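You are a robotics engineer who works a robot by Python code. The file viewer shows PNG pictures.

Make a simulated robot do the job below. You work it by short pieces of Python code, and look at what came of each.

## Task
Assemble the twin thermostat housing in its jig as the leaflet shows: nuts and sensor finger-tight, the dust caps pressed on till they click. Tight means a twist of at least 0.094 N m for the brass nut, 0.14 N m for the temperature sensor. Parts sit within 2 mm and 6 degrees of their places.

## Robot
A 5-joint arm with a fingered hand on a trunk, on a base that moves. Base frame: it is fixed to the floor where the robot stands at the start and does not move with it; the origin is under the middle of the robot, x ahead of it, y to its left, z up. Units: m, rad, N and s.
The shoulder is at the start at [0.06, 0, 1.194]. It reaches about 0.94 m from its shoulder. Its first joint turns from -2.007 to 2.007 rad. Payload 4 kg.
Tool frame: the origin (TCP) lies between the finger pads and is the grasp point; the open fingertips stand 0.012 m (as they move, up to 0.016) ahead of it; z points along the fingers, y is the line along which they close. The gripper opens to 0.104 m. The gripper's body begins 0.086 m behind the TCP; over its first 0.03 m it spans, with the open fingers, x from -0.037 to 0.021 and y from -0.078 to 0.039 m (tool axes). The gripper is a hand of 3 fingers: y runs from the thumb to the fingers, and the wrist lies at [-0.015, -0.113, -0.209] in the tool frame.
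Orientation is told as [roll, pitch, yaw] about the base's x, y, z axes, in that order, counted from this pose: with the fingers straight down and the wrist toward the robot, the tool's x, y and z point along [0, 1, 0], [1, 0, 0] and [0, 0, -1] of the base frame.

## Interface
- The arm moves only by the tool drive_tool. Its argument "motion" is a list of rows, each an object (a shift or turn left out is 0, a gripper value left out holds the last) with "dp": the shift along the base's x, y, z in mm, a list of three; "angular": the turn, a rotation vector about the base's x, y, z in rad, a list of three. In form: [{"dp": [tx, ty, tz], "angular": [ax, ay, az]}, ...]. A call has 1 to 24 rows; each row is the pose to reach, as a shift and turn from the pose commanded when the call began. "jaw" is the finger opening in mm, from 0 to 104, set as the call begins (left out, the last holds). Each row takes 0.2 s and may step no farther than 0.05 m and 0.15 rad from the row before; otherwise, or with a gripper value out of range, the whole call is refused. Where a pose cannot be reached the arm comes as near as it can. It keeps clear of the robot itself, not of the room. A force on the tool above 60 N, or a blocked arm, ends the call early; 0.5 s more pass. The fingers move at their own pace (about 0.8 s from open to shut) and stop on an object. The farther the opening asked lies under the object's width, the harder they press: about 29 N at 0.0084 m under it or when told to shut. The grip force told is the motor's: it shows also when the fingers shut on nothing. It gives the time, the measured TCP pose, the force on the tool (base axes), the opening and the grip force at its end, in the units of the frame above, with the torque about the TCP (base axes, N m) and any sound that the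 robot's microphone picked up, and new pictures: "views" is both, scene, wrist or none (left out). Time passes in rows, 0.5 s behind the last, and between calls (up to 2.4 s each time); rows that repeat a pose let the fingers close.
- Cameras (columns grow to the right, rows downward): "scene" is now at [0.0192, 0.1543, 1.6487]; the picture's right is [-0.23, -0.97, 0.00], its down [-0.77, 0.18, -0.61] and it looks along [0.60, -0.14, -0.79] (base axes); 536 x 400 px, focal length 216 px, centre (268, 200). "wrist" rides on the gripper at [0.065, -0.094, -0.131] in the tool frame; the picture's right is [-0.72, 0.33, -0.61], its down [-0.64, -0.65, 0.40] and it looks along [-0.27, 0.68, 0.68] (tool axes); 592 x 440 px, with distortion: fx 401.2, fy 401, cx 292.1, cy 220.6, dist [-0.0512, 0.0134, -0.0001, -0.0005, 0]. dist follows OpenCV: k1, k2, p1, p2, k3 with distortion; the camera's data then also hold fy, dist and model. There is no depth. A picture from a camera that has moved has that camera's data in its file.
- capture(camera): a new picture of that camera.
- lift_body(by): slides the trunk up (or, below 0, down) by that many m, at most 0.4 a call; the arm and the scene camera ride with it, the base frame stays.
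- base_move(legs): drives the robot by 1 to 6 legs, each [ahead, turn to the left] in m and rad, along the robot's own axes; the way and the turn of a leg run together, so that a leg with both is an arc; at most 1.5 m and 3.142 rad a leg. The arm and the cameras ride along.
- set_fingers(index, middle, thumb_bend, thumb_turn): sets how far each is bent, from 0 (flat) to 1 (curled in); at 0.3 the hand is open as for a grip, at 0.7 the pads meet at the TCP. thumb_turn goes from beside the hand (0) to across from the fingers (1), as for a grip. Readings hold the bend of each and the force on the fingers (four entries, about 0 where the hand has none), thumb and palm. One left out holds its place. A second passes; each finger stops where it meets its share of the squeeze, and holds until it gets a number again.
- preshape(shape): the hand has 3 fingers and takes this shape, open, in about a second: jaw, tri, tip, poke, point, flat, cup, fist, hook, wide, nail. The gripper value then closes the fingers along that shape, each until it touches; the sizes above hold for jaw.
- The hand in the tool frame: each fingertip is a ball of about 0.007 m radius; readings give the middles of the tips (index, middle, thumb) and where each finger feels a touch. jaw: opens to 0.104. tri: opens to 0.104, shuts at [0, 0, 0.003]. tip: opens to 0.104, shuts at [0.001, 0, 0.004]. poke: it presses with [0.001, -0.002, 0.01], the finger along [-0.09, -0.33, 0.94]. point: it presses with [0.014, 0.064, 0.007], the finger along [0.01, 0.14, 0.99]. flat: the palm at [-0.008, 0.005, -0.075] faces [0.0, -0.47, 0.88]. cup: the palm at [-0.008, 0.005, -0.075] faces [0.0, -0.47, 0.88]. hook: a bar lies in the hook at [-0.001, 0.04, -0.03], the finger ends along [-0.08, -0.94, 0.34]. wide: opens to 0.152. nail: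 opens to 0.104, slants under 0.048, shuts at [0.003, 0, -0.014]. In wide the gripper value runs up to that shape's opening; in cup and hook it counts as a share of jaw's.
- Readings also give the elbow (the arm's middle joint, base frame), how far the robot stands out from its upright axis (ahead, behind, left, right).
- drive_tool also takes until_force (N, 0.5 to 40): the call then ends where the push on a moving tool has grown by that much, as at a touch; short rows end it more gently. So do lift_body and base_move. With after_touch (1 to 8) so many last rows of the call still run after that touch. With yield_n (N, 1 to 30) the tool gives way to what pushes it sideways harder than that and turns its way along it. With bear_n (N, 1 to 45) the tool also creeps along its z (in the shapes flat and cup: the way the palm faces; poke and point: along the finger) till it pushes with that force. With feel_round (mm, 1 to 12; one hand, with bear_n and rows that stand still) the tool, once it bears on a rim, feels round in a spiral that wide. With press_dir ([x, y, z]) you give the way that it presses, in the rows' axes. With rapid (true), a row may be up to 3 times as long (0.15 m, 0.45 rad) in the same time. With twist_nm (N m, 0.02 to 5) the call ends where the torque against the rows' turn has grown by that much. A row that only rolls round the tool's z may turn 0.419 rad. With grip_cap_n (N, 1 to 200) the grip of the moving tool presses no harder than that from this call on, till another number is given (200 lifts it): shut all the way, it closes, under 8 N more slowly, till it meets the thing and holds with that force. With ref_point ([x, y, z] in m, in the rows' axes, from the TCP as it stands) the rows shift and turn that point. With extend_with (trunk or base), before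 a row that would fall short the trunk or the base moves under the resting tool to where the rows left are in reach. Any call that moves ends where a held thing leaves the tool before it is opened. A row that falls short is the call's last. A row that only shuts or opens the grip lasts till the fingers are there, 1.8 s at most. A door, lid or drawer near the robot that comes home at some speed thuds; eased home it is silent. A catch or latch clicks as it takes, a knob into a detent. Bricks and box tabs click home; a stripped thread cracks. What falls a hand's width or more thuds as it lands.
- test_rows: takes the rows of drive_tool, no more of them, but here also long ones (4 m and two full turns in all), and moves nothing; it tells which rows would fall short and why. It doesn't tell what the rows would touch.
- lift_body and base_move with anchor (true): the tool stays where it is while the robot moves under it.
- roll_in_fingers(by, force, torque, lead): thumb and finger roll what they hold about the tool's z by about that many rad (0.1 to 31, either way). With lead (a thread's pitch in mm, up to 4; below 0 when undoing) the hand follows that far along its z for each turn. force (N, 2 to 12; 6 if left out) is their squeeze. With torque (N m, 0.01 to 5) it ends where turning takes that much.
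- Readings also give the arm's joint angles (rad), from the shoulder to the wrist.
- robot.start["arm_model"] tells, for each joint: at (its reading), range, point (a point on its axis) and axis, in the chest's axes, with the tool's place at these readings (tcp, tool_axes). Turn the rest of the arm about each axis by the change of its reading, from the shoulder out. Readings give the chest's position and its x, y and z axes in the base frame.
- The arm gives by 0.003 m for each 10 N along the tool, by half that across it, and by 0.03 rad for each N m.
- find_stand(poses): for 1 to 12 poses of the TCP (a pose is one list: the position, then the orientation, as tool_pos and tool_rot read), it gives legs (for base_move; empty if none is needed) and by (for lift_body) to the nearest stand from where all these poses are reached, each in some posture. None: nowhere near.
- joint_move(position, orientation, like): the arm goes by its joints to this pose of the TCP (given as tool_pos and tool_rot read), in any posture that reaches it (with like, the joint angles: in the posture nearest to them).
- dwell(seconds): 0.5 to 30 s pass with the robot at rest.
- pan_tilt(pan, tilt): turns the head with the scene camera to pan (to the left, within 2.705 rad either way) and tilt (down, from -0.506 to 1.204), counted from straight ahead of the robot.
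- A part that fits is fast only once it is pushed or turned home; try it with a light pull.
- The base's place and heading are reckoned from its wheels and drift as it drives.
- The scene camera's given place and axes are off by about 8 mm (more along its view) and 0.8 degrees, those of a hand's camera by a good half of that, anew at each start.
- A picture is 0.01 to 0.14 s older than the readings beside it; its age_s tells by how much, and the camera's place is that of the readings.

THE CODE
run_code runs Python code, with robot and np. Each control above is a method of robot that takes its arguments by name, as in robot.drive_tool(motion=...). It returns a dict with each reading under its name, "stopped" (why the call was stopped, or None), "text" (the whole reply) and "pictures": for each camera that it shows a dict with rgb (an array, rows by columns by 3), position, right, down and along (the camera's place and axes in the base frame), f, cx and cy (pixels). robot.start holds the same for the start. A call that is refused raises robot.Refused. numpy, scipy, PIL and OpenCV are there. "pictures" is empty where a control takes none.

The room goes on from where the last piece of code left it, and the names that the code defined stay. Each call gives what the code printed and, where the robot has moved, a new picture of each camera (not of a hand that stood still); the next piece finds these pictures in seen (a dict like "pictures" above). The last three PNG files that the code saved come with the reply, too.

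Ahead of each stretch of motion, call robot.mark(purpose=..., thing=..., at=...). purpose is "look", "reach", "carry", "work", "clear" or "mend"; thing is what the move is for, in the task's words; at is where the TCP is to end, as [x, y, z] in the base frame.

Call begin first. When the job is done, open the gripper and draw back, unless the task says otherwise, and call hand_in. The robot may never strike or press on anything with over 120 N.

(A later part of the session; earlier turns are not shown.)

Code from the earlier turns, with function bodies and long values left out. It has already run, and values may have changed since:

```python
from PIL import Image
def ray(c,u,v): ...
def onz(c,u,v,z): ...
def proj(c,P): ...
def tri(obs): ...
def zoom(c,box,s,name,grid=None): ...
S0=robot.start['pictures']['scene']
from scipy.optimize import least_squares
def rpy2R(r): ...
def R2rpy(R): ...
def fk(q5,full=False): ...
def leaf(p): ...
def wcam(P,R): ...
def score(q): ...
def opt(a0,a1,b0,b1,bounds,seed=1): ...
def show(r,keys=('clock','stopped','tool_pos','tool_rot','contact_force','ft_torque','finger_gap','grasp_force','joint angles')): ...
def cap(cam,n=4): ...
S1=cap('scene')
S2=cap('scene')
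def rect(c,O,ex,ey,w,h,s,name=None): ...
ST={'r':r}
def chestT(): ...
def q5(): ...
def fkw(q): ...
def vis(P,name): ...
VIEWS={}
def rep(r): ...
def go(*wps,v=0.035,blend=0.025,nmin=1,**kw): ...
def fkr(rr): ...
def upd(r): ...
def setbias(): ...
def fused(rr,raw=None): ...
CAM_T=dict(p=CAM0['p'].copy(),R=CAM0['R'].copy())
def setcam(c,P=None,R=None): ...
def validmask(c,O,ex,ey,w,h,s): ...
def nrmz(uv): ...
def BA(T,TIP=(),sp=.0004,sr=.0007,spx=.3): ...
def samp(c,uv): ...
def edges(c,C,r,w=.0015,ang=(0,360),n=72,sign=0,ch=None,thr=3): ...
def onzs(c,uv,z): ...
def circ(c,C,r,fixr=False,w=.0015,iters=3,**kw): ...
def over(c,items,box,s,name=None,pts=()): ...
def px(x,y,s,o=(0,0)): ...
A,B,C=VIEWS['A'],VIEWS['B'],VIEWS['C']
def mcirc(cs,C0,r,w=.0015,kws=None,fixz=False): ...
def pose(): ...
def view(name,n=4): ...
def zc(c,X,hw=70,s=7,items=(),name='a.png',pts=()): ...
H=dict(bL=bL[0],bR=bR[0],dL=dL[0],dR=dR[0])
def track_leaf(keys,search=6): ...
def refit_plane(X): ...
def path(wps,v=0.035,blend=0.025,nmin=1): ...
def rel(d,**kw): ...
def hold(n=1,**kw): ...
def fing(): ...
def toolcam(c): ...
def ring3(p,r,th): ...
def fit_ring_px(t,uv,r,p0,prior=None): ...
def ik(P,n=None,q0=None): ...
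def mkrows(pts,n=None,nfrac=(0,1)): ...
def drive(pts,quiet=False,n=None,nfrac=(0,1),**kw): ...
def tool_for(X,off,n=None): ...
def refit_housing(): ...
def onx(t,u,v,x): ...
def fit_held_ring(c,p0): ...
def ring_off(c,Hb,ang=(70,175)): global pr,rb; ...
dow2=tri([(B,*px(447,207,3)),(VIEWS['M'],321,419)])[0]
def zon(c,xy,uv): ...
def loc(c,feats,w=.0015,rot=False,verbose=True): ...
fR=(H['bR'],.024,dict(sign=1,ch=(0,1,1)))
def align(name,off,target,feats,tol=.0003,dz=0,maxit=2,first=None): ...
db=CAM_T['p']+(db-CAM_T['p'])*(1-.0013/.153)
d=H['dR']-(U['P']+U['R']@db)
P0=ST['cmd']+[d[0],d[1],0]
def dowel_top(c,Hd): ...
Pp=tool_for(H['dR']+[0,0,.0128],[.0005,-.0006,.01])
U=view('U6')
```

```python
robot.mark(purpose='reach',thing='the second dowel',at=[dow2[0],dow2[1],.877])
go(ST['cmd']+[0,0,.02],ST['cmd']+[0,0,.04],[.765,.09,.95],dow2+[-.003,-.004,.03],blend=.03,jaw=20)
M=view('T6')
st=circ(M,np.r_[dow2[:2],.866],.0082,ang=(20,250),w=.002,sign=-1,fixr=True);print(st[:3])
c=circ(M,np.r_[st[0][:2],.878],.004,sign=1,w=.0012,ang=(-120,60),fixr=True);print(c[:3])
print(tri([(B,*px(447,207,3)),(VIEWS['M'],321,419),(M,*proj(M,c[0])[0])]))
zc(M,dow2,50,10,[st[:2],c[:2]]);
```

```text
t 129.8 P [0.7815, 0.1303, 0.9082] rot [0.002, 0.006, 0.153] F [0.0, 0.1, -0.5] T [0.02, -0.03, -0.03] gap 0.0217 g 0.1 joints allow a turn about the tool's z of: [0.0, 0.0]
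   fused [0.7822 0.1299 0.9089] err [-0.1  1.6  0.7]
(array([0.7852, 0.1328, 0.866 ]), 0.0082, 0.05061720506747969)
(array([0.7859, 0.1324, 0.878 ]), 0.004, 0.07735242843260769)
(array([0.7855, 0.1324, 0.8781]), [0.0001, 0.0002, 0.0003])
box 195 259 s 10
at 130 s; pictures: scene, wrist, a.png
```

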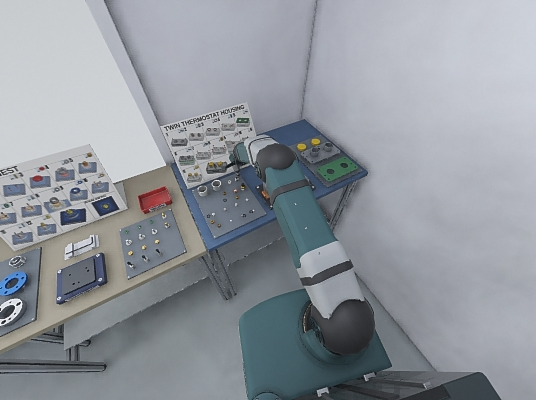

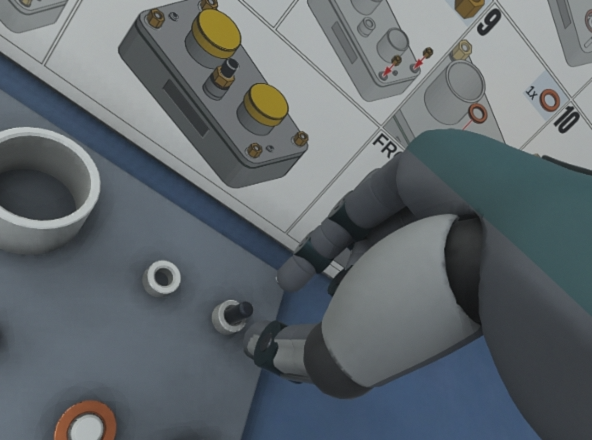

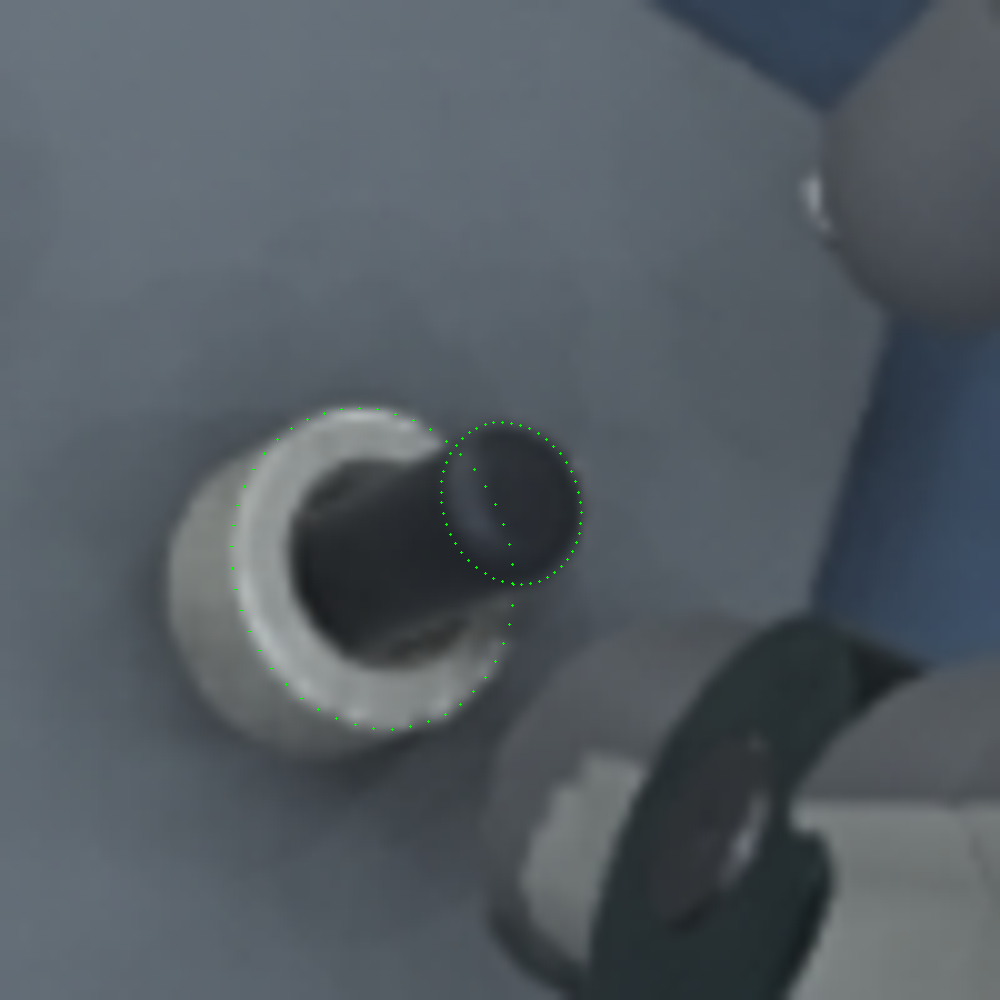

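```python
dow2=np.array([.7855,.1325,.878])
Pg=tool_for(dow2,[.0003,-.0006,0]);Pg[2]=.8783
go(Pg+[0,0,.015],Pg,v=.01,blend=.01)
N=view('T7',3);st2=circ(N,np.r_[dow2[:2],.866],.0082,ang=(20,200),w=.002,sign=-1,fixr=True)
o_=N['R'].T@((st2[0]+np.r_[dow2[:2],.866])/2-N['P']);print(st2[:3],o_,N['P'])
dd=N['R']@[o_[0]-.0003,o_[1]+.0006,0]+[0,0,.8783-N['P'][2]];print(dd)
if np.linalg.norm(dd)>.0015: drive([ST['cmd']+dd]*1);dd*=0
drive([ST['cmd']+dd]*3,jaw=0,grip_cap_n=7.5);fing()
robot.mark(purpose='carry',thing='the second dowel',at=[.6464,-.0105,.912])
rel([0,0,.03],v=.012);fing()
O2=view('T8');O1=VIEWS['T5']
a=zc(O1,O1['P']+[0,0,-.008],40,9,[(O1['P']+O1['R']@[.0003,-.0006,z],.004) for z in(-.0005,.0195)],None);b=zc(O2,O2['P']+[0,0,-.008],40,9,[(O2['P']+O2['R']@[.0003,-.0006,z],.004) for z in(-.0005,.0195)],None)
Image.fromarray(np.hstack([a,b])).save('a.png')
```

```text
t 131.5 P [0.7861, 0.1337, 0.8786] rot [0.007, 0.004, 0.155] F [1.0, -0.8, 0.1] T [0.01, -0.02, -0.02] gap 0.0217 g 0.0 joints allow a turn about the tool's z of: [0.0, 0.0]
   fused [0.7857 0.1334 0.8786] err [-0.4  1.1  0.3]
(array([0.7848, 0.1325, 0.866 ]), 0.0082, 0.10853458791708348) [-0.0009 -0.0005  0.0128] [0.7856 0.1334 0.8788]
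[ 0.0003 -0.0012 -0.0005]
t 132.6 P [0.787, 0.132, 0.8793] rot [0.005, 0.004, 0.155] F [0.9, 0.3, 0.5] T [0.0, 0.02, -0.02] gap 0.0058 g 7.3 mean force: [-0.31, 0.19, 0.14] touch: [[0.0006, 0.0018, 0.0035], -, [-0.0003, -0.0053, 0.0032]] joints allow a turn about the tool's z of: [0.0, 0.0]
   fused [0.7872 0.132  0.8792] err [0.8 0.9 1.4]
tips [[0.0009, 0.008, 0.0044], [-0.0084, -0.004, -0.0474], [-0.0002, -0.0121, 0.0029]] ff [2.6, 0.1, 0.0, 0.0, 2.4, 0.0] {'touch': [[0.0006, 0.0018, 0.0035], None, [-0.0003, -0.0053, 0.0032]]}
t 133.9 P [0.7877, 0.1332, 0.9081] rot [0.007, 0.004, 0.155] F [0.2, 0.5, -0.4] T [-0.01, 0.03, -0.03] gap 0.0051 g 7.8 touch: [[0.0011, 0.0034, 0.0035], -, [-0.0002, -0.0049, 0.0035]] joints allow a turn about the tool's z of: [0.0, 0.0]
   fused [0.7876 0.1334 0.9093] err [1.2 2.3 1.5]
tips [[0.0004, 0.007, 0.0037], [-0.0078, -0.003, -0.0577], [0.0001, -0.0107, 0.0012]] ff [6.4, 0.0, 0.0, 0.1, 6.4, 0.1] {'touch': [[0.0011, 0.0034, 0.0035], None, [-0.0002, -0.0049, 0.0035]]}
box 233 266 s 9
box 233 266 s 9
at 134 s; pictures: scene, wrist, a.png
```

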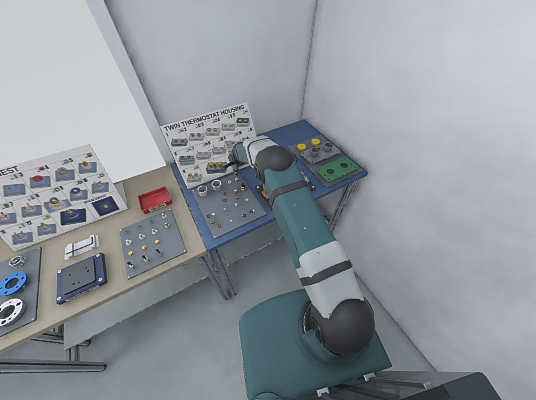

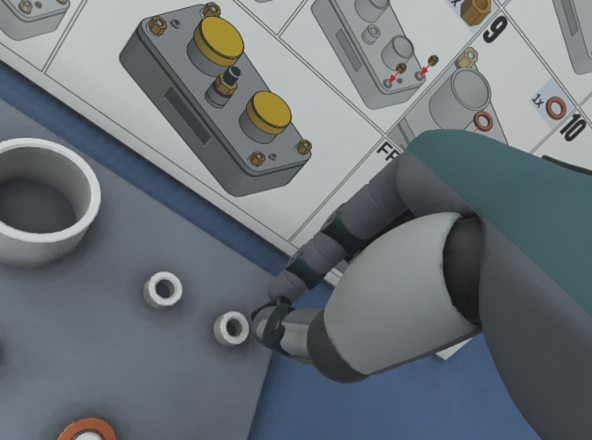

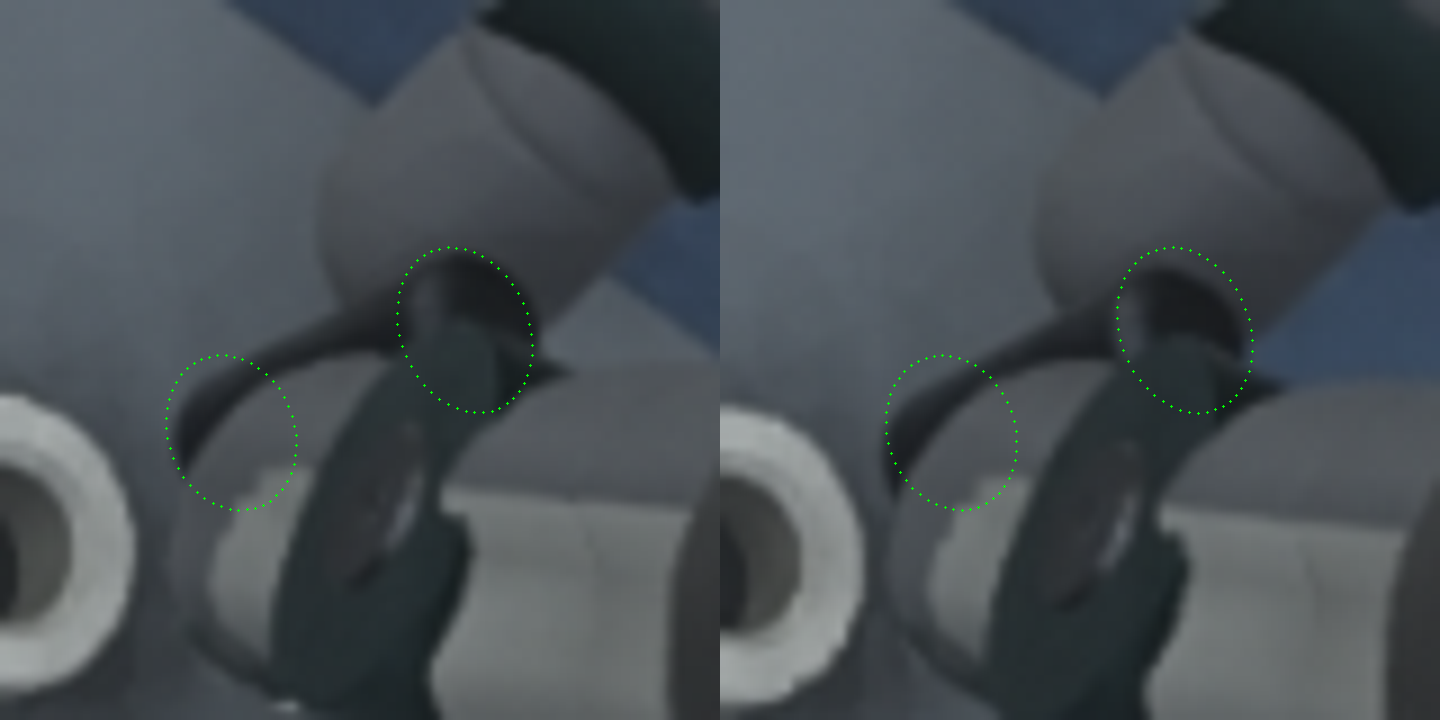

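```python
fdL=(H['dL'],.00408,dict(sign=1,n=36))
for k,an in(('I',(40,270)),('L',(-10,250)),('S6',(0,160)),('S7',(0,200)),('A',(0,360)),('B',(0,360))):
    loc(VIEWS[k],[(H['bL'],.024,dict(sign=1,ch=(0,1,1),ang=an)),fdL]+([fR] if k=='A' else []))
A,B,I,L=[VIEWS[k] for k in('A','B','I','L')]
sBL=tri([(A,*px(268,77,5,(0,160))),(B,*px(724,601,3)),(I,*px(311,141,5,(104,220))),(VIEWS['S7'],*px(304,175,5,(154,240)))]);print(sBL)
sFL=tri([(A,*px(108,697,5,(0,160))),(B,*px(676,872,3)),(I,*px(240,985,5,(104,220))),(L,*px(117,922,6,(131,255)))]);print(sFL)
scr=tri([(B,*px(552,567,3)),(I,74,246.5),(L,110,228.5),(VIEWS['S6'],116,160)]);print(scr)
for k in('U1','U5'): print(k,VIEWS[k]['P'])
sBR=tri([(A,*px(1420,400,5,(0,160))),(VIEWS['U1'],*px(793,8,5.5,(125,204))),(VIEWS['U5'],231,229.5)]);print(sBR)
sFR=tri([(A,*px(1446,860,5,(0,160))),(VIEWS['U1'],*px(906,960,5.5,(125,204))),(VIEWS['U5'],243.5,387)]);print(sFR)
pts=np.array([sFL[0],sBL[0],sBR[0],sFR[0]]);ctr=pts.mean(0);ev=(pts[0]+pts[1]-pts[2]-pts[3]);ev[2]=0;ev/=np.linalg.norm(ev);eu=np.array([ev[1],-ev[0],0]);print(ctr,np.degrees(np.arctan2(eu[1],eu[0])))
for nm,p_ in dict(FL=pts[0],BL=pts[1],BR=pts[2],FR=pts[3],**H).items(): print(nm,((p_-ctr)@eu*1000).round(2),((p_-ctr)@ev*1000).round(2),p_[2])
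s_=mcirc([B,I,L,VIEWS['S6']],scr[0],.0058,.0015,kws=[dict(sign=-1)]*4);print(s_)
zc(I,scr[0],30,12,[s_[:2]],'a.png');
```

```text
loc shift [ 0.17 -0.08 -0.37] n [72, 36] med 0.33
loc shift [ 0.14 -0.15 -0.47] n [72, 36] med 0.28
loc shift [ 0.68 -0.01  0.18] n [72, 36] med 0.39
loc shift [-0.69 -0.65 -0.15] n [67, 36] med 0.4
loc shift [ 0.06 -0.07 -0.27] n [72, 36, 72] med 0.45
loc shift [ 0.12 -0.09 -0.18] n [72, 36] med 0.35
(array([0.6925, 0.0029, 0.9204]), [0.0005, 0.0008, 0.0005, 0.0004])
(array([ 0.6175, -0.0192,  0.9201]), [0.0004, 0.0003, 0.0004, 0.0002])
(array([0.7101, 0.0397, 0.8636]), [0.0002, 0.0002, 0.0001, 0.0001])
U1 [ 0.6973 -0.181   0.9213]
U5 [ 0.6974 -0.1834  0.9524]
(array([ 0.739 , -0.1644,  0.9238]), [0.0004, 0.0003, 0.0001])
(array([ 0.6674, -0.1891,  0.9189]), [0.0001, 0.0002, 0.0002])
[ 0.6791 -0.0925  0.9208] 15.970023039166293
FL -39.09 87.41 0.9200771052114857
BL 39.09 88.0 0.9203872054111814
BR 37.83 -85.67 0.9238047181048267
FR -37.83 -89.74 0.9189486002128687
bL 0.42 45.98 0.9000449228157678
bR 0.98 -45.99 0.9
dL -8.91 87.82 0.8999373050504625
dR -7.5 -88.09 0.8999761752272118
(array([0.7102, 0.0396, 0.8635]), np.float64(0.00507), 0.051)
box 43 216 s 12
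at 134 s; pictures: a.png
```

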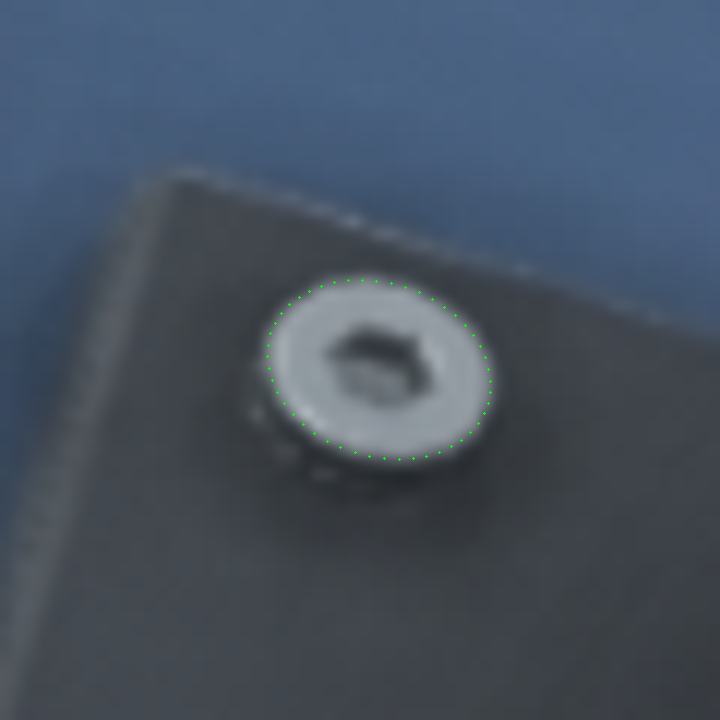

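```python
HC=(H['bL']+H['bR'])/2;HY=np.radians(16.4)
def hp(u,v,z=0): return HC+[u*np.cos(HY)-v*np.sin(HY),u*np.sin(HY)+v*np.cos(HY),z]
print([hp(a*.0391,b*.088,.0202) for a,b in((-1,1),(1,1),(1,-1),(-1,-1))])
fS=(s_[0],s_[1],dict(sign=-1,n=36))
db=np.array([.0003,-.0017,.019])
Pt=tool_for(H['dL']+[0,0,.005],db);print(Pt)
go([ST['cmd'][0]-.005,ST['cmd'][1]-.01,.955],[Pt[0],Pt[1]+.003,.955],Pt+[0,0,.015],blend=.04)
go(Pt,v=.005,until_force=2.5)
U=view('U7');fing();Es=loc(U,[fS,(H['dL'],.00408,dict(sign=1,n=30,ang=(40,190)))])
print('dowel bottom - hole',(U['P']+U['R']@db-H['dL'])*1000)
zc(U,H['dL'],50,10,[(H['dL'],.0041),(U['P']+U['R']@db,.004,(255,255,0))],pts=Es[::2]);
```

```text
[array([ 0.6174, -0.0189,  0.9202]), array([0.6924, 0.0032, 0.9202]), array([ 0.7421, -0.1657,  0.9202]), array([ 0.6671, -0.1877,  0.9202])]
[ 0.648  -0.0109  0.9239]
t 136.1 P [0.6472, -0.0097, 0.9385] rot [0.001, 0.006, -0.046] F [0.3, -0.1, -0.1] T [0.03, 0.01, -0.02] gap 0.0051 g 7.8 touch: [[0.0011, 0.0026, 0.0043], -, [0.0005, -0.0048, 0.0031]] joints allow a turn about the tool's z of: [0.0, 0.0]
   fused [ 0.6478 -0.0105  0.9388] err [-0.3  0.4 -0.1]
t 137.2 P [0.6474, -0.0099, 0.9257] rot [0.002, 0.007, -0.046] F [-0.1, 0.8, 0.4] T [0.0, -0.01, -0.03] gap 0.0051 g 7.5 touch: [[0.0018, 0.0036, 0.0042], -, [-0.0006, -0.0052, 0.0034]] joints allow a turn about the tool's z of: [0.0, 0.0]
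   fused [ 0.6478 -0.0106  0.925 ] err [-0.3  0.3  1.1]
tips [[0.0004, 0.007, 0.0037], [-0.0078, -0.003, -0.0577], [0.0, -0.0103, 0.0011]] ff [6.4, 0.0, 0.0, 0.0, 6.4, 0.1] {'touch': [[0.0018, 0.0036, 0.0042], None, [-0.0006, -0.0052, 0.0034]]}
loc shift [-0.53 -0.11  0.33] n [36, 30] med 0.33
dowel bottom - hole [-0.8449  0.0831  6.4009]
box 201 266 s 10
at 137 s; pictures: scene, wrist, a.png
```

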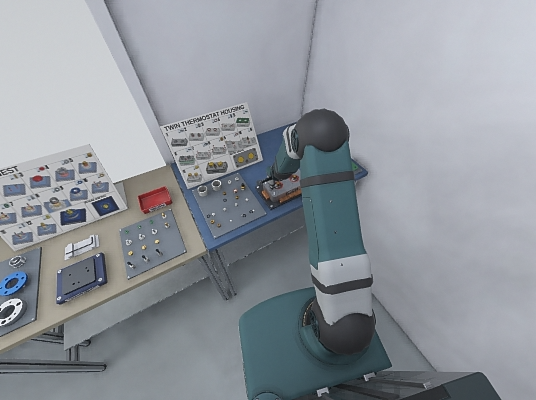

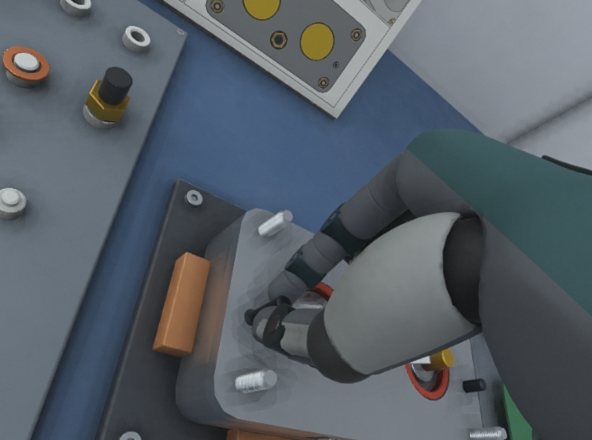

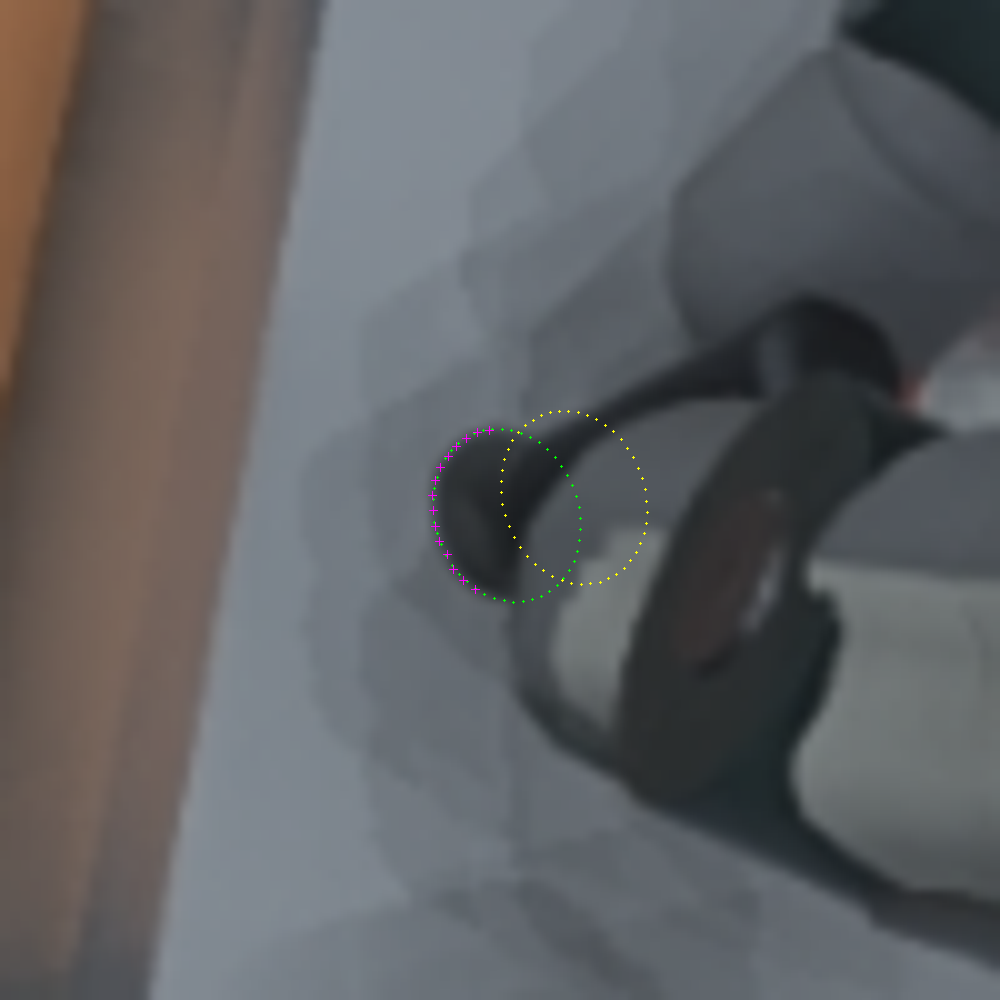

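```python
d=H['dL']-(U['P']+U['R']@db)
P0=ST['cmd']+[d[0],d[1],0]
drive([P0+[0,0,-.002],P0+[0,0,-.004],P0+[0,0,-.0048]],until_force=2.5)
fH=(H['dL'],.00408,dict(sign=1,n=30,ang=(60,150)))
U=view('U8',3);loc(U,[fS,fH]);d=H['dL']-(U['P']+U['R']@db);print(d*1000)
zc(U,H['dL'],50,7,[(H['dL'],.0041),(U['P']+U['R']@db,.004,(255,255,0))],'b.png')
P0=ST['cmd']+[d[0],d[1],0]
drive([P0]+[P0+[0,0,-z] for z in(.001,.0025,.004,.006,.008,.010)],until_force=4);fing()
U=view('U9',3);loc(U,[fS]);print('dowel bottom - hole',(U['P']+U['R']@db-H['dL'])*1000)
zc(U,H['dL'],50,10,[(H['dL'],.0041),(U['P']+U['R']@db,.004,(255,255,0))]);
```

```text
t 138.2 P [0.6488, -0.0084, 0.9197] rot [0.001, 0.006, -0.045] F [0.3, 0.3, -0.3] T [0.02, -0.02, -0.01] gap 0.0048 g 7.4 touch: [[0.0012, 0.0036, 0.0044], -, [-0.0003, -0.0047, 0.0032]] joints allow a turn about the tool's z of: [0.0, 0.0]
   fused [ 0.6489 -0.0093  0.9201] err [0.  1.7 0.9]
loc shift [-0.66 -0.3   0.22] n [36, 30] med 0.25
[-0.1688 -1.1577 -1.5309]
box 207 267 s 7
t 140.3 P [0.6498, -0.0109, 0.9128] rot [0.001, 0.006, -0.045] F [-0.3, 0.5, 1.3] T [0.01, -0.01, 0.0] gap 0.0043 g 7.4 touch: [[0.0008, 0.0029, 0.004], -, [0.0008, -0.0051, 0.0029]] joints allow a turn about the tool's z of: [0.0, 0.0] stopped in row 7: the force on the tool changed by as much as was asked; the commanded pose now lies on the row's line, as far along as the tool got
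   fused [ 0.6494 -0.0113  0.9131] err [0. 0. 0.]
tips [[0.0004, 0.007, 0.0037], [-0.0078, -0.003, -0.0577], [0.0008, -0.0104, 0.0032]] ff [7.0, 0.0, 0.0, 0.0, 6.5, 0.0] {'touch': [[0.0008, 0.0029, 0.004], None, [0.0008, -0.0051, 0.0029]]}
loc shift [-0.31 -0.28 -0.85] n [36] med 0.36
dowel bottom - hole [ 0.5104 -0.6463 -6.6458]
box 214 261 s 10
at 140 s; pictures: scene, wrist, b.png, a.png
```

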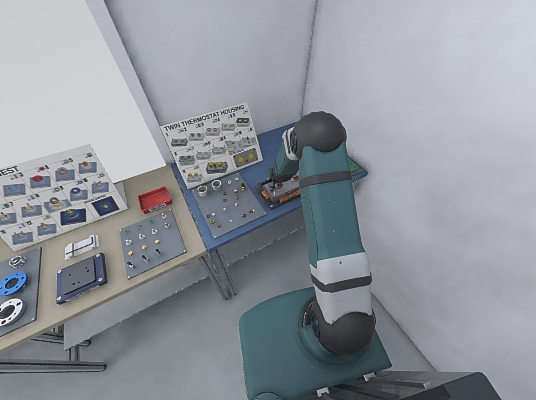

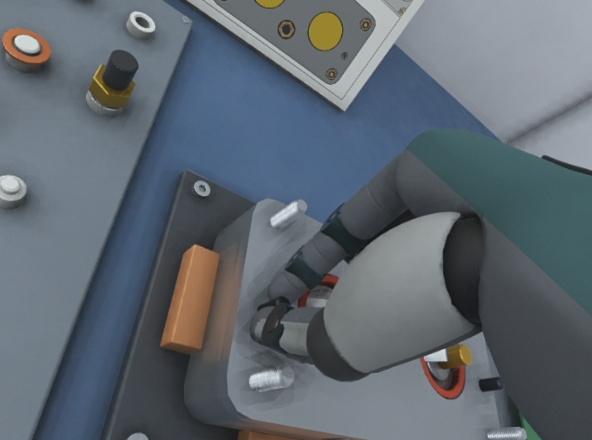

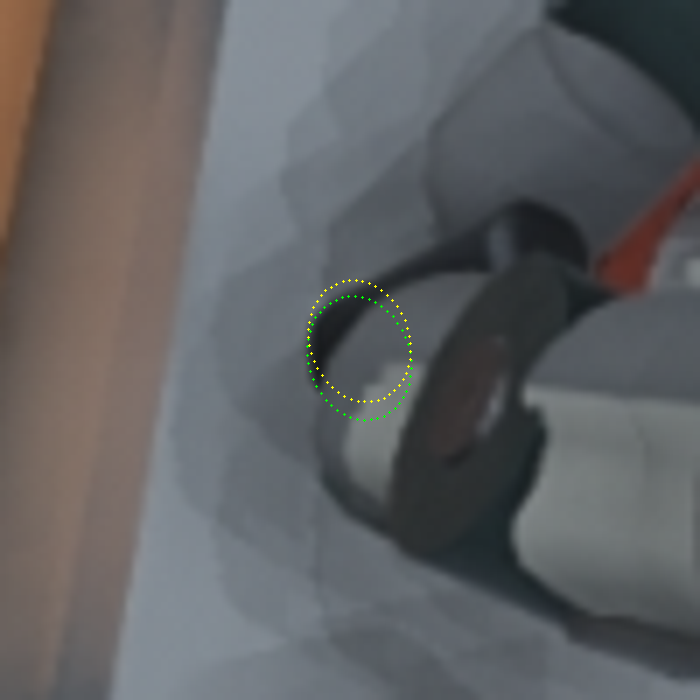

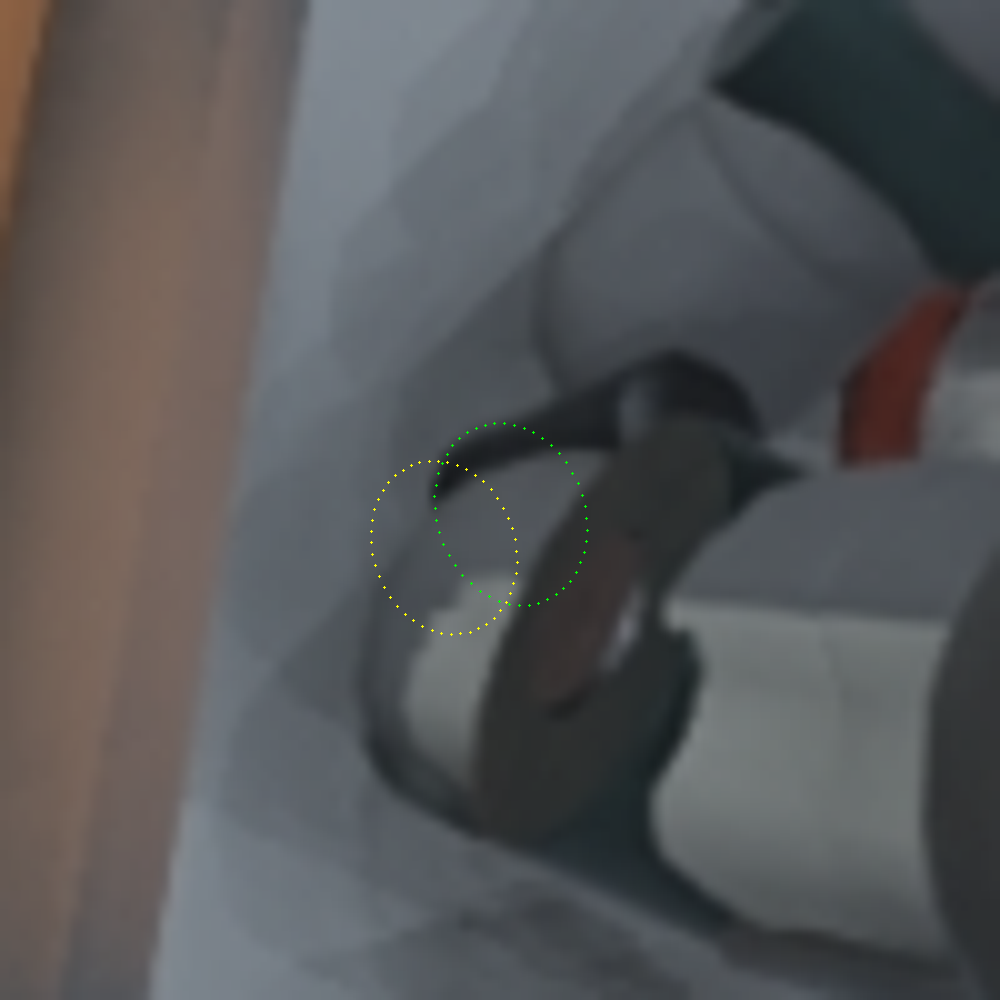

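```python
robot.mark(purpose='clear',thing='the second dowel',at=(ST['cmd']+[0,0,.02]).tolist())
drive([ST['cmd']+[0,0,.0005]],jaw=12)
go(ST['cmd']+[0,0,.018],v=.01)
Pp=tool_for(H['dL']+[0,0,.012],[.0005,-.0006,.0105])
robot.mark(purpose='work',thing='the second dowel',at=Pp.tolist())
go(Pp+[0,0,.004],v=.004,jaw=0,grip_cap_n=15,nmin=3)
go(Pp+[0,0,-.008],v=.0025,until_force=12)
robot.mark(purpose='clear',thing='the second dowel',at=[.64,-.06,.98])
go(ST['cmd']+[0,0,.025],[.645,-.02,.96],v=.02,jaw=30)
U=view('U10');loc(U,[fS]);print(dowel_top(U,H['dL']))
zc(U,H['dL']+[0,0,.006],30,16,[(H['dL'],.0041),(H['dL']+[0,0,.012],.004,(255,255,0))]);
```

```text
t 141.3 P [0.6497, -0.0108, 0.9129] rot [0.001, 0.006, -0.045] F [-0.2, -0.5, -0.4] T [0.04, 0.01, 0.01] gap 0.0098 g 0.0 joints allow a turn about the tool's z of: [0.0, 0.0]
   fused [ 0.6491 -0.0113  0.9129] err [-0.3  0.1 -0.7]
t 142.2 P [0.6485, -0.0111, 0.931] rot [0.001, 0.006, -0.045] F [0.2, -0.2, 0.4] T [-0.02, -0.01, -0.02] gap 0.0126 g 0.0 joints allow a turn about the tool's z of: [0.0, 0.0]
   fused [ 0.6489 -0.0111  0.9313] err [-0.6  0.3 -0.3]
t 143.3 P [0.6466, -0.0101, 0.9261] rot [0.001, 0.006, -0.045] F [0.3, 0.5, -0.2] T [0.01, -0.02, 0.0] gap 0.0 g 14.8 joints allow a turn about the tool's z of: [0.0, 0.0]
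   fused [ 0.6461 -0.0106  0.9261] err [-0.9  0.4 -0.4]
t 144.9 P [0.6472, -0.0096, 0.9233] rot [0.001, -0.001, -0.045] F [-0.3, -0.1, 4.5] T [0.0, 0.01, -0.01] gap 0.0 g 5.1 joints allow a turn about the tool's z of: [0.0, 0.0] stopped in row 5: the force on the tool changed by as much as was asked; the commanded pose now lies on the row's line, as far along as the tool got
   fused [ 0.6474 -0.0097  0.924 ] err [0. 0. 0.]
t 146.1 P [0.6436, -0.022, 0.9568] rot [-0.002, 0.001, -0.063] F [0.0, -0.6, -0.2] T [0.02, 0.0, 0.0] gap 0.0288 g 0.0 joints allow a turn about the tool's z of: [0.0, 0.0]
   fused [ 0.6441 -0.0211  0.9575] err [-0.9 -1.1 -2.5]
loc shift [-1.14  0.17 -0.36] n [36] med 0.37
(np.float64(12.99), np.float64(0.16))
box 180 280 s 16
at 146 s; pictures: scene, wrist, a.png
```

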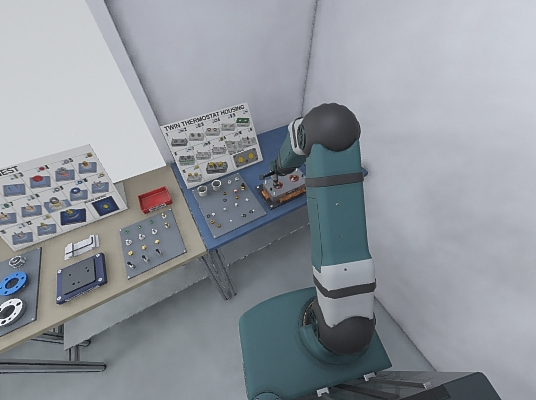

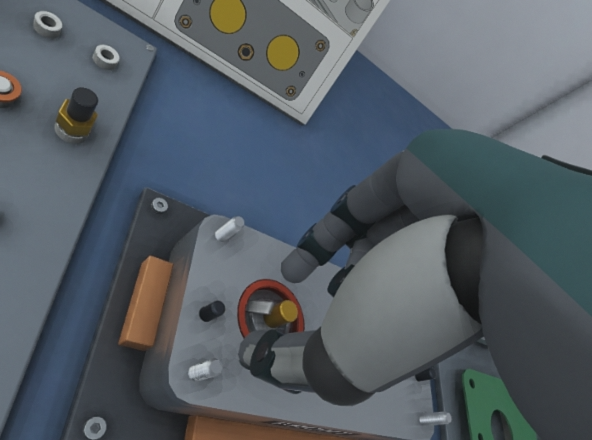

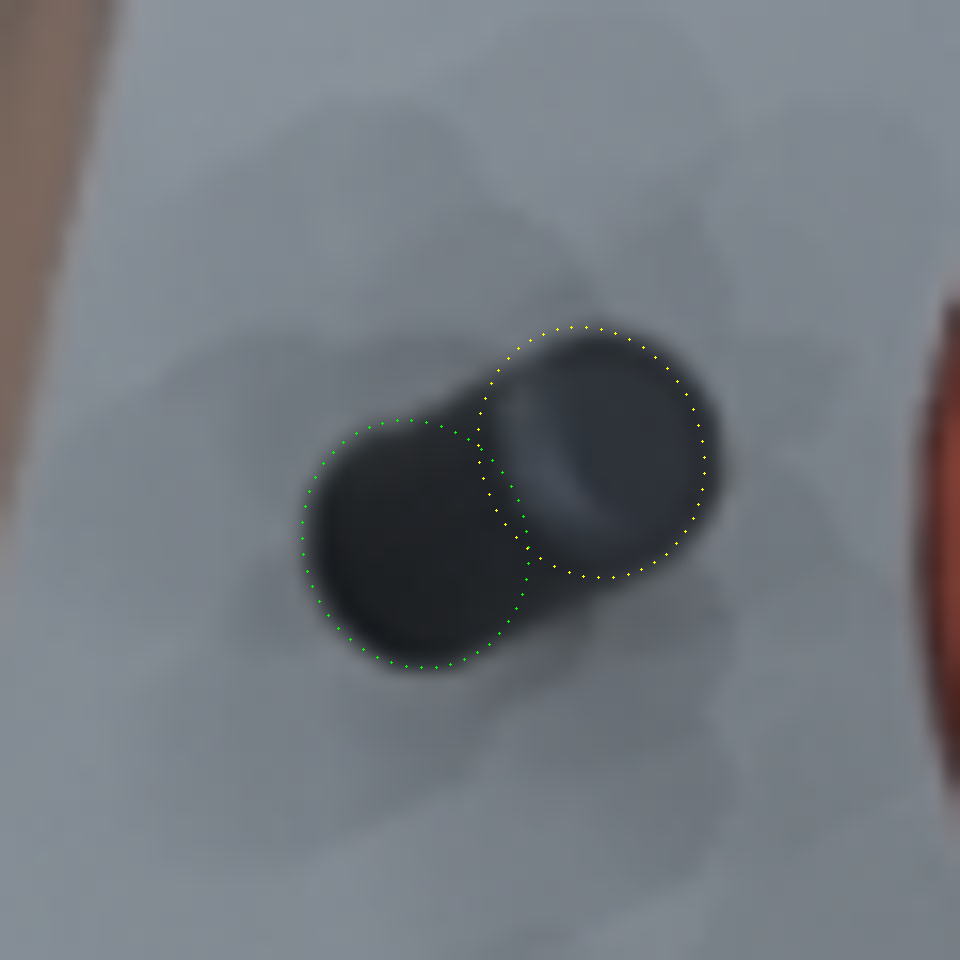

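```python
U5=VIEWS['U5'];U1=VIEWS['U1']
zoom(U5,(330,320,520,440),7,'a.png',10);zoom(VIEWS['U4'],(370,310,540,440),7,'b.png',10)
SU=cap('scene',6);zoom(S0,(280,125,375,200),13,'c.png',10)
```

```text
at 146 s; pictures: a.png, b.png, c.png
```

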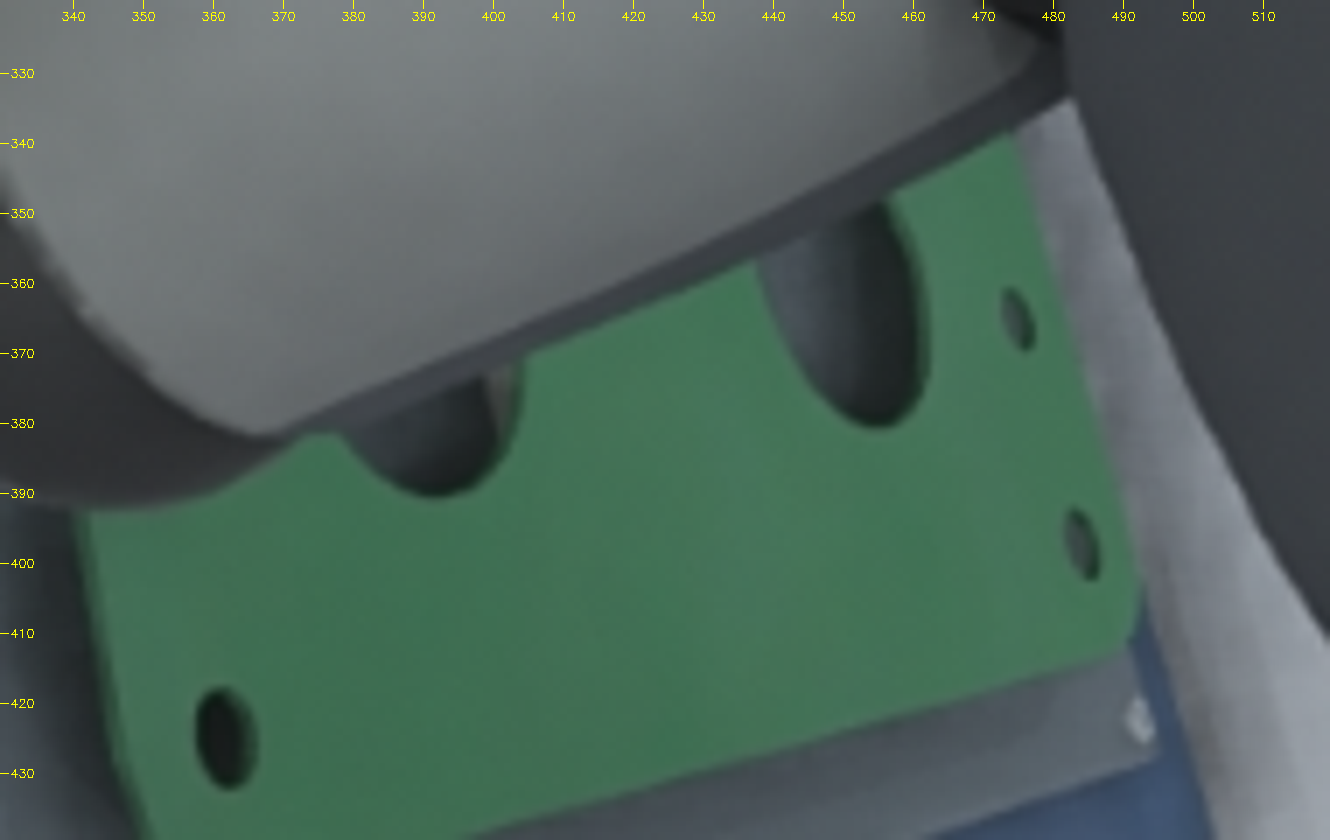

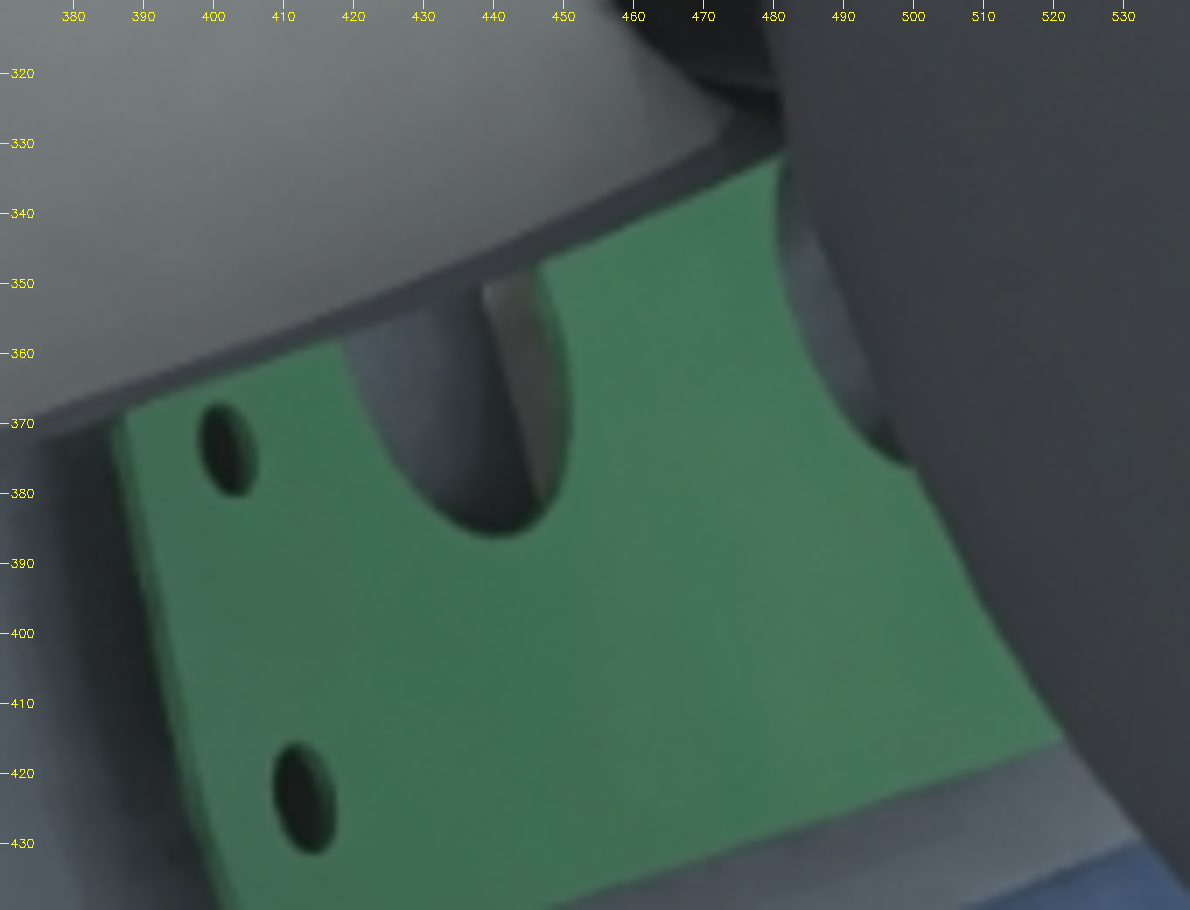

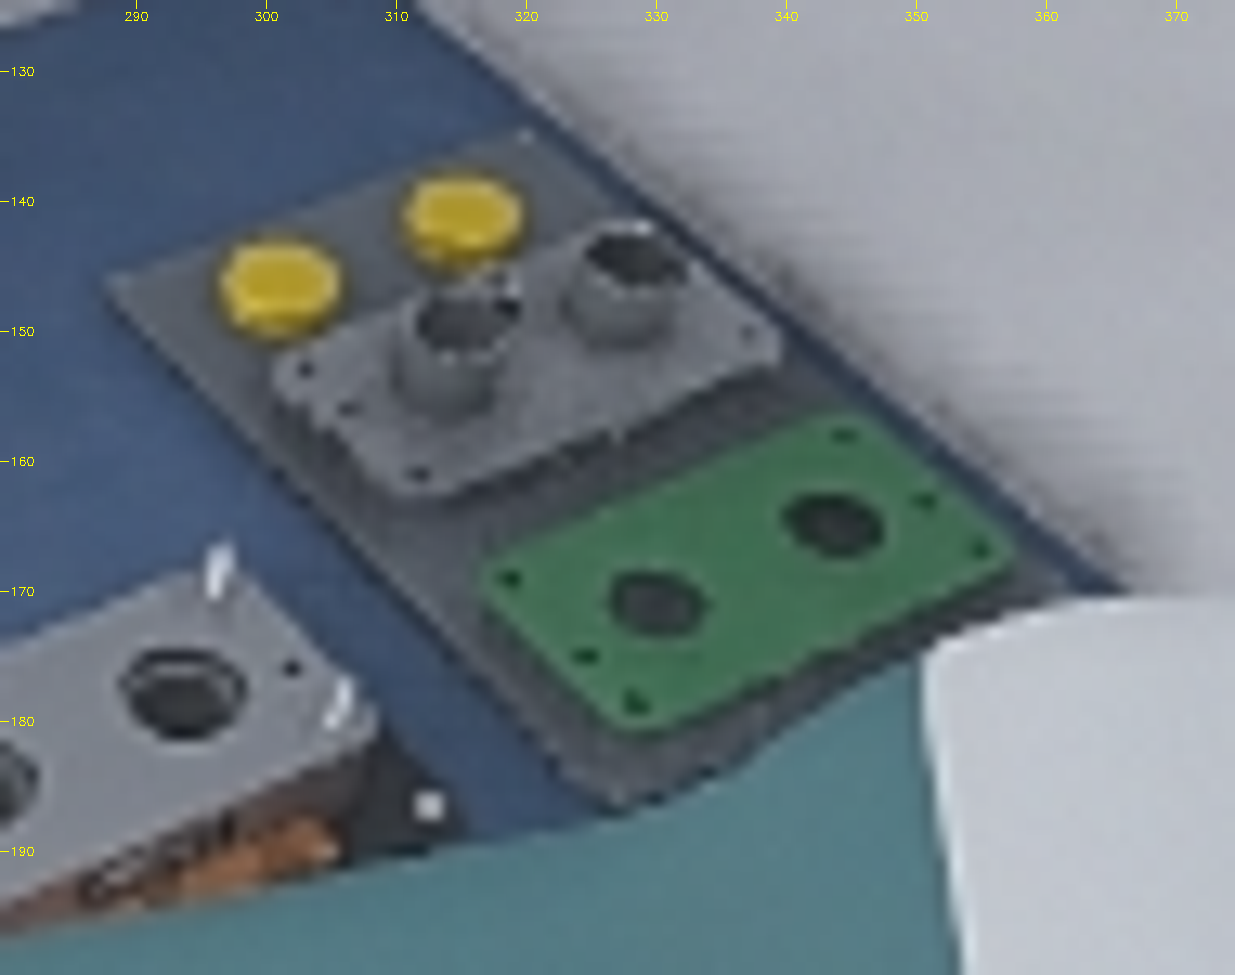

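```python
def uv_(P): d=np.array(P)-HC;return np.array([d[0]*np.cos(HY)+d[1]*np.sin(HY),-d[0]*np.sin(HY)+d[1]*np.cos(HY),P[2]]).round(4)
U4=VIEWS['U4'];U5=VIEWS['U5']
g1=tri([(U5,*px(226,738,7,(330,320))),(U4,*px(304,798,7,(370,310))),(VIEWS['Q2'],443,397.5)]);print('gasket FL?',g1)
zg=.872
for nm,c,p_ in[('FL',U5,px(226,738,7,(330,320))),('FR',U5,px(1081,544,7,(330,320))),('dR',U5,px(1018,319,7,(330,320))),('dL',U4,px(228,450,7,(370,310))),('FL',U4,px(304,798,7,(370,310)))]:
    print(nm,[uv_(onz(c,*p_,z)) for z in(.866,.872,.878)])
print('cover holes');
for a_,b_ in(((319,157),(354,140)),((325,187),(360,167.5))): print(tri([(U5,*a_),(U4,*b_)]),uv_(tri([(U5,*a_),(U4,*b_)])[0]))
for nm,(u,v) in dict(BL=(303,153),dL=(306.3,156),FL=(311.8,161),FR=(337,150),nL=(315.5,149),nR=(328.5,144),boss=(318,145.5)).items(): print(nm,uv_(onz(S0,u,v,.88 if nm[0] in'BdF' else .91)))
print('bench corner',uv_(onz(A,1183/2.5,1066/2.5,.855)),uv_(onz(A,988/2.5,250/2.5,.855)),'scene',uv_(onz(S2,367,171.5,.855)),uv_(onz(S1,208.5,248.5,.855)))
print('wall-floor',[uv_(onz(SU,u,v,0)) for u,v in((386,311),(433,369))])
zoom(SU,(150,150,450,400),4.5,'a.png',20);zoom(U5,(290,130,420,260),7,'b.png',10)
```

```text
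gasket FL? (array([ 0.6677, -0.2492,  0.9219]), [0.011, 0.0071, 0.0162])
FL [array([-0.069 , -0.2175,  0.866 ]), array([-0.0685, -0.2112,  0.872 ]), array([-0.068 , -0.2048,  0.878 ])]
FR [array([-0.0685, -0.3976,  0.866 ]), array([-0.068 , -0.3864,  0.872 ]), array([-0.0675, -0.3751,  0.878 ])]
dR [array([-0.0378, -0.3983,  0.866 ]), array([-0.0381, -0.387 ,  0.872 ]), array([-0.0384, -0.3757,  0.878 ])]
dL [array([-0.0385, -0.2192,  0.866 ]), array([-0.0388, -0.2112,  0.872 ]), array([-0.0391, -0.2033,  0.878 ])]
FL [array([-0.0693, -0.2189,  0.866 ]), array([-0.0686, -0.211 ,  0.872 ]), array([-0.0679, -0.2031,  0.878 ])]
cover holes
(array([ 0.8948, -0.2628,  0.8675]), [0.0019, 0.0019]) [ 0.1582 -0.2243  0.8675]
(array([ 0.8645, -0.2709,  0.8679]), [0.0, 0.0]) [ 0.1268 -0.2235  0.8679]
BL [ 0.1428 -0.1993  0.88  ]
dL [ 0.114  -0.2003  0.88  ]
FL [ 0.0675 -0.2021  0.88  ]
FR [ 0.0708 -0.3761  0.88  ]
nL [ 0.1089 -0.2514  0.91  ]
nR [ 0.1077 -0.3384  0.91  ]
boss [ 0.1256 -0.281   0.91  ]
bench corner [-0.1197 -0.43    0.855 ] [ 0.4485 -0.436   0.855 ] scene [-0.1182 -0.422   0.855 ] [-0.1212  0.4412  0.855 ]
wall-floor [array([-0.6947, -0.4401,  0.    ]), array([-1.0561, -0.437 ,  0.    ])]
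at 146 s; pictures: a.png, b.png
```

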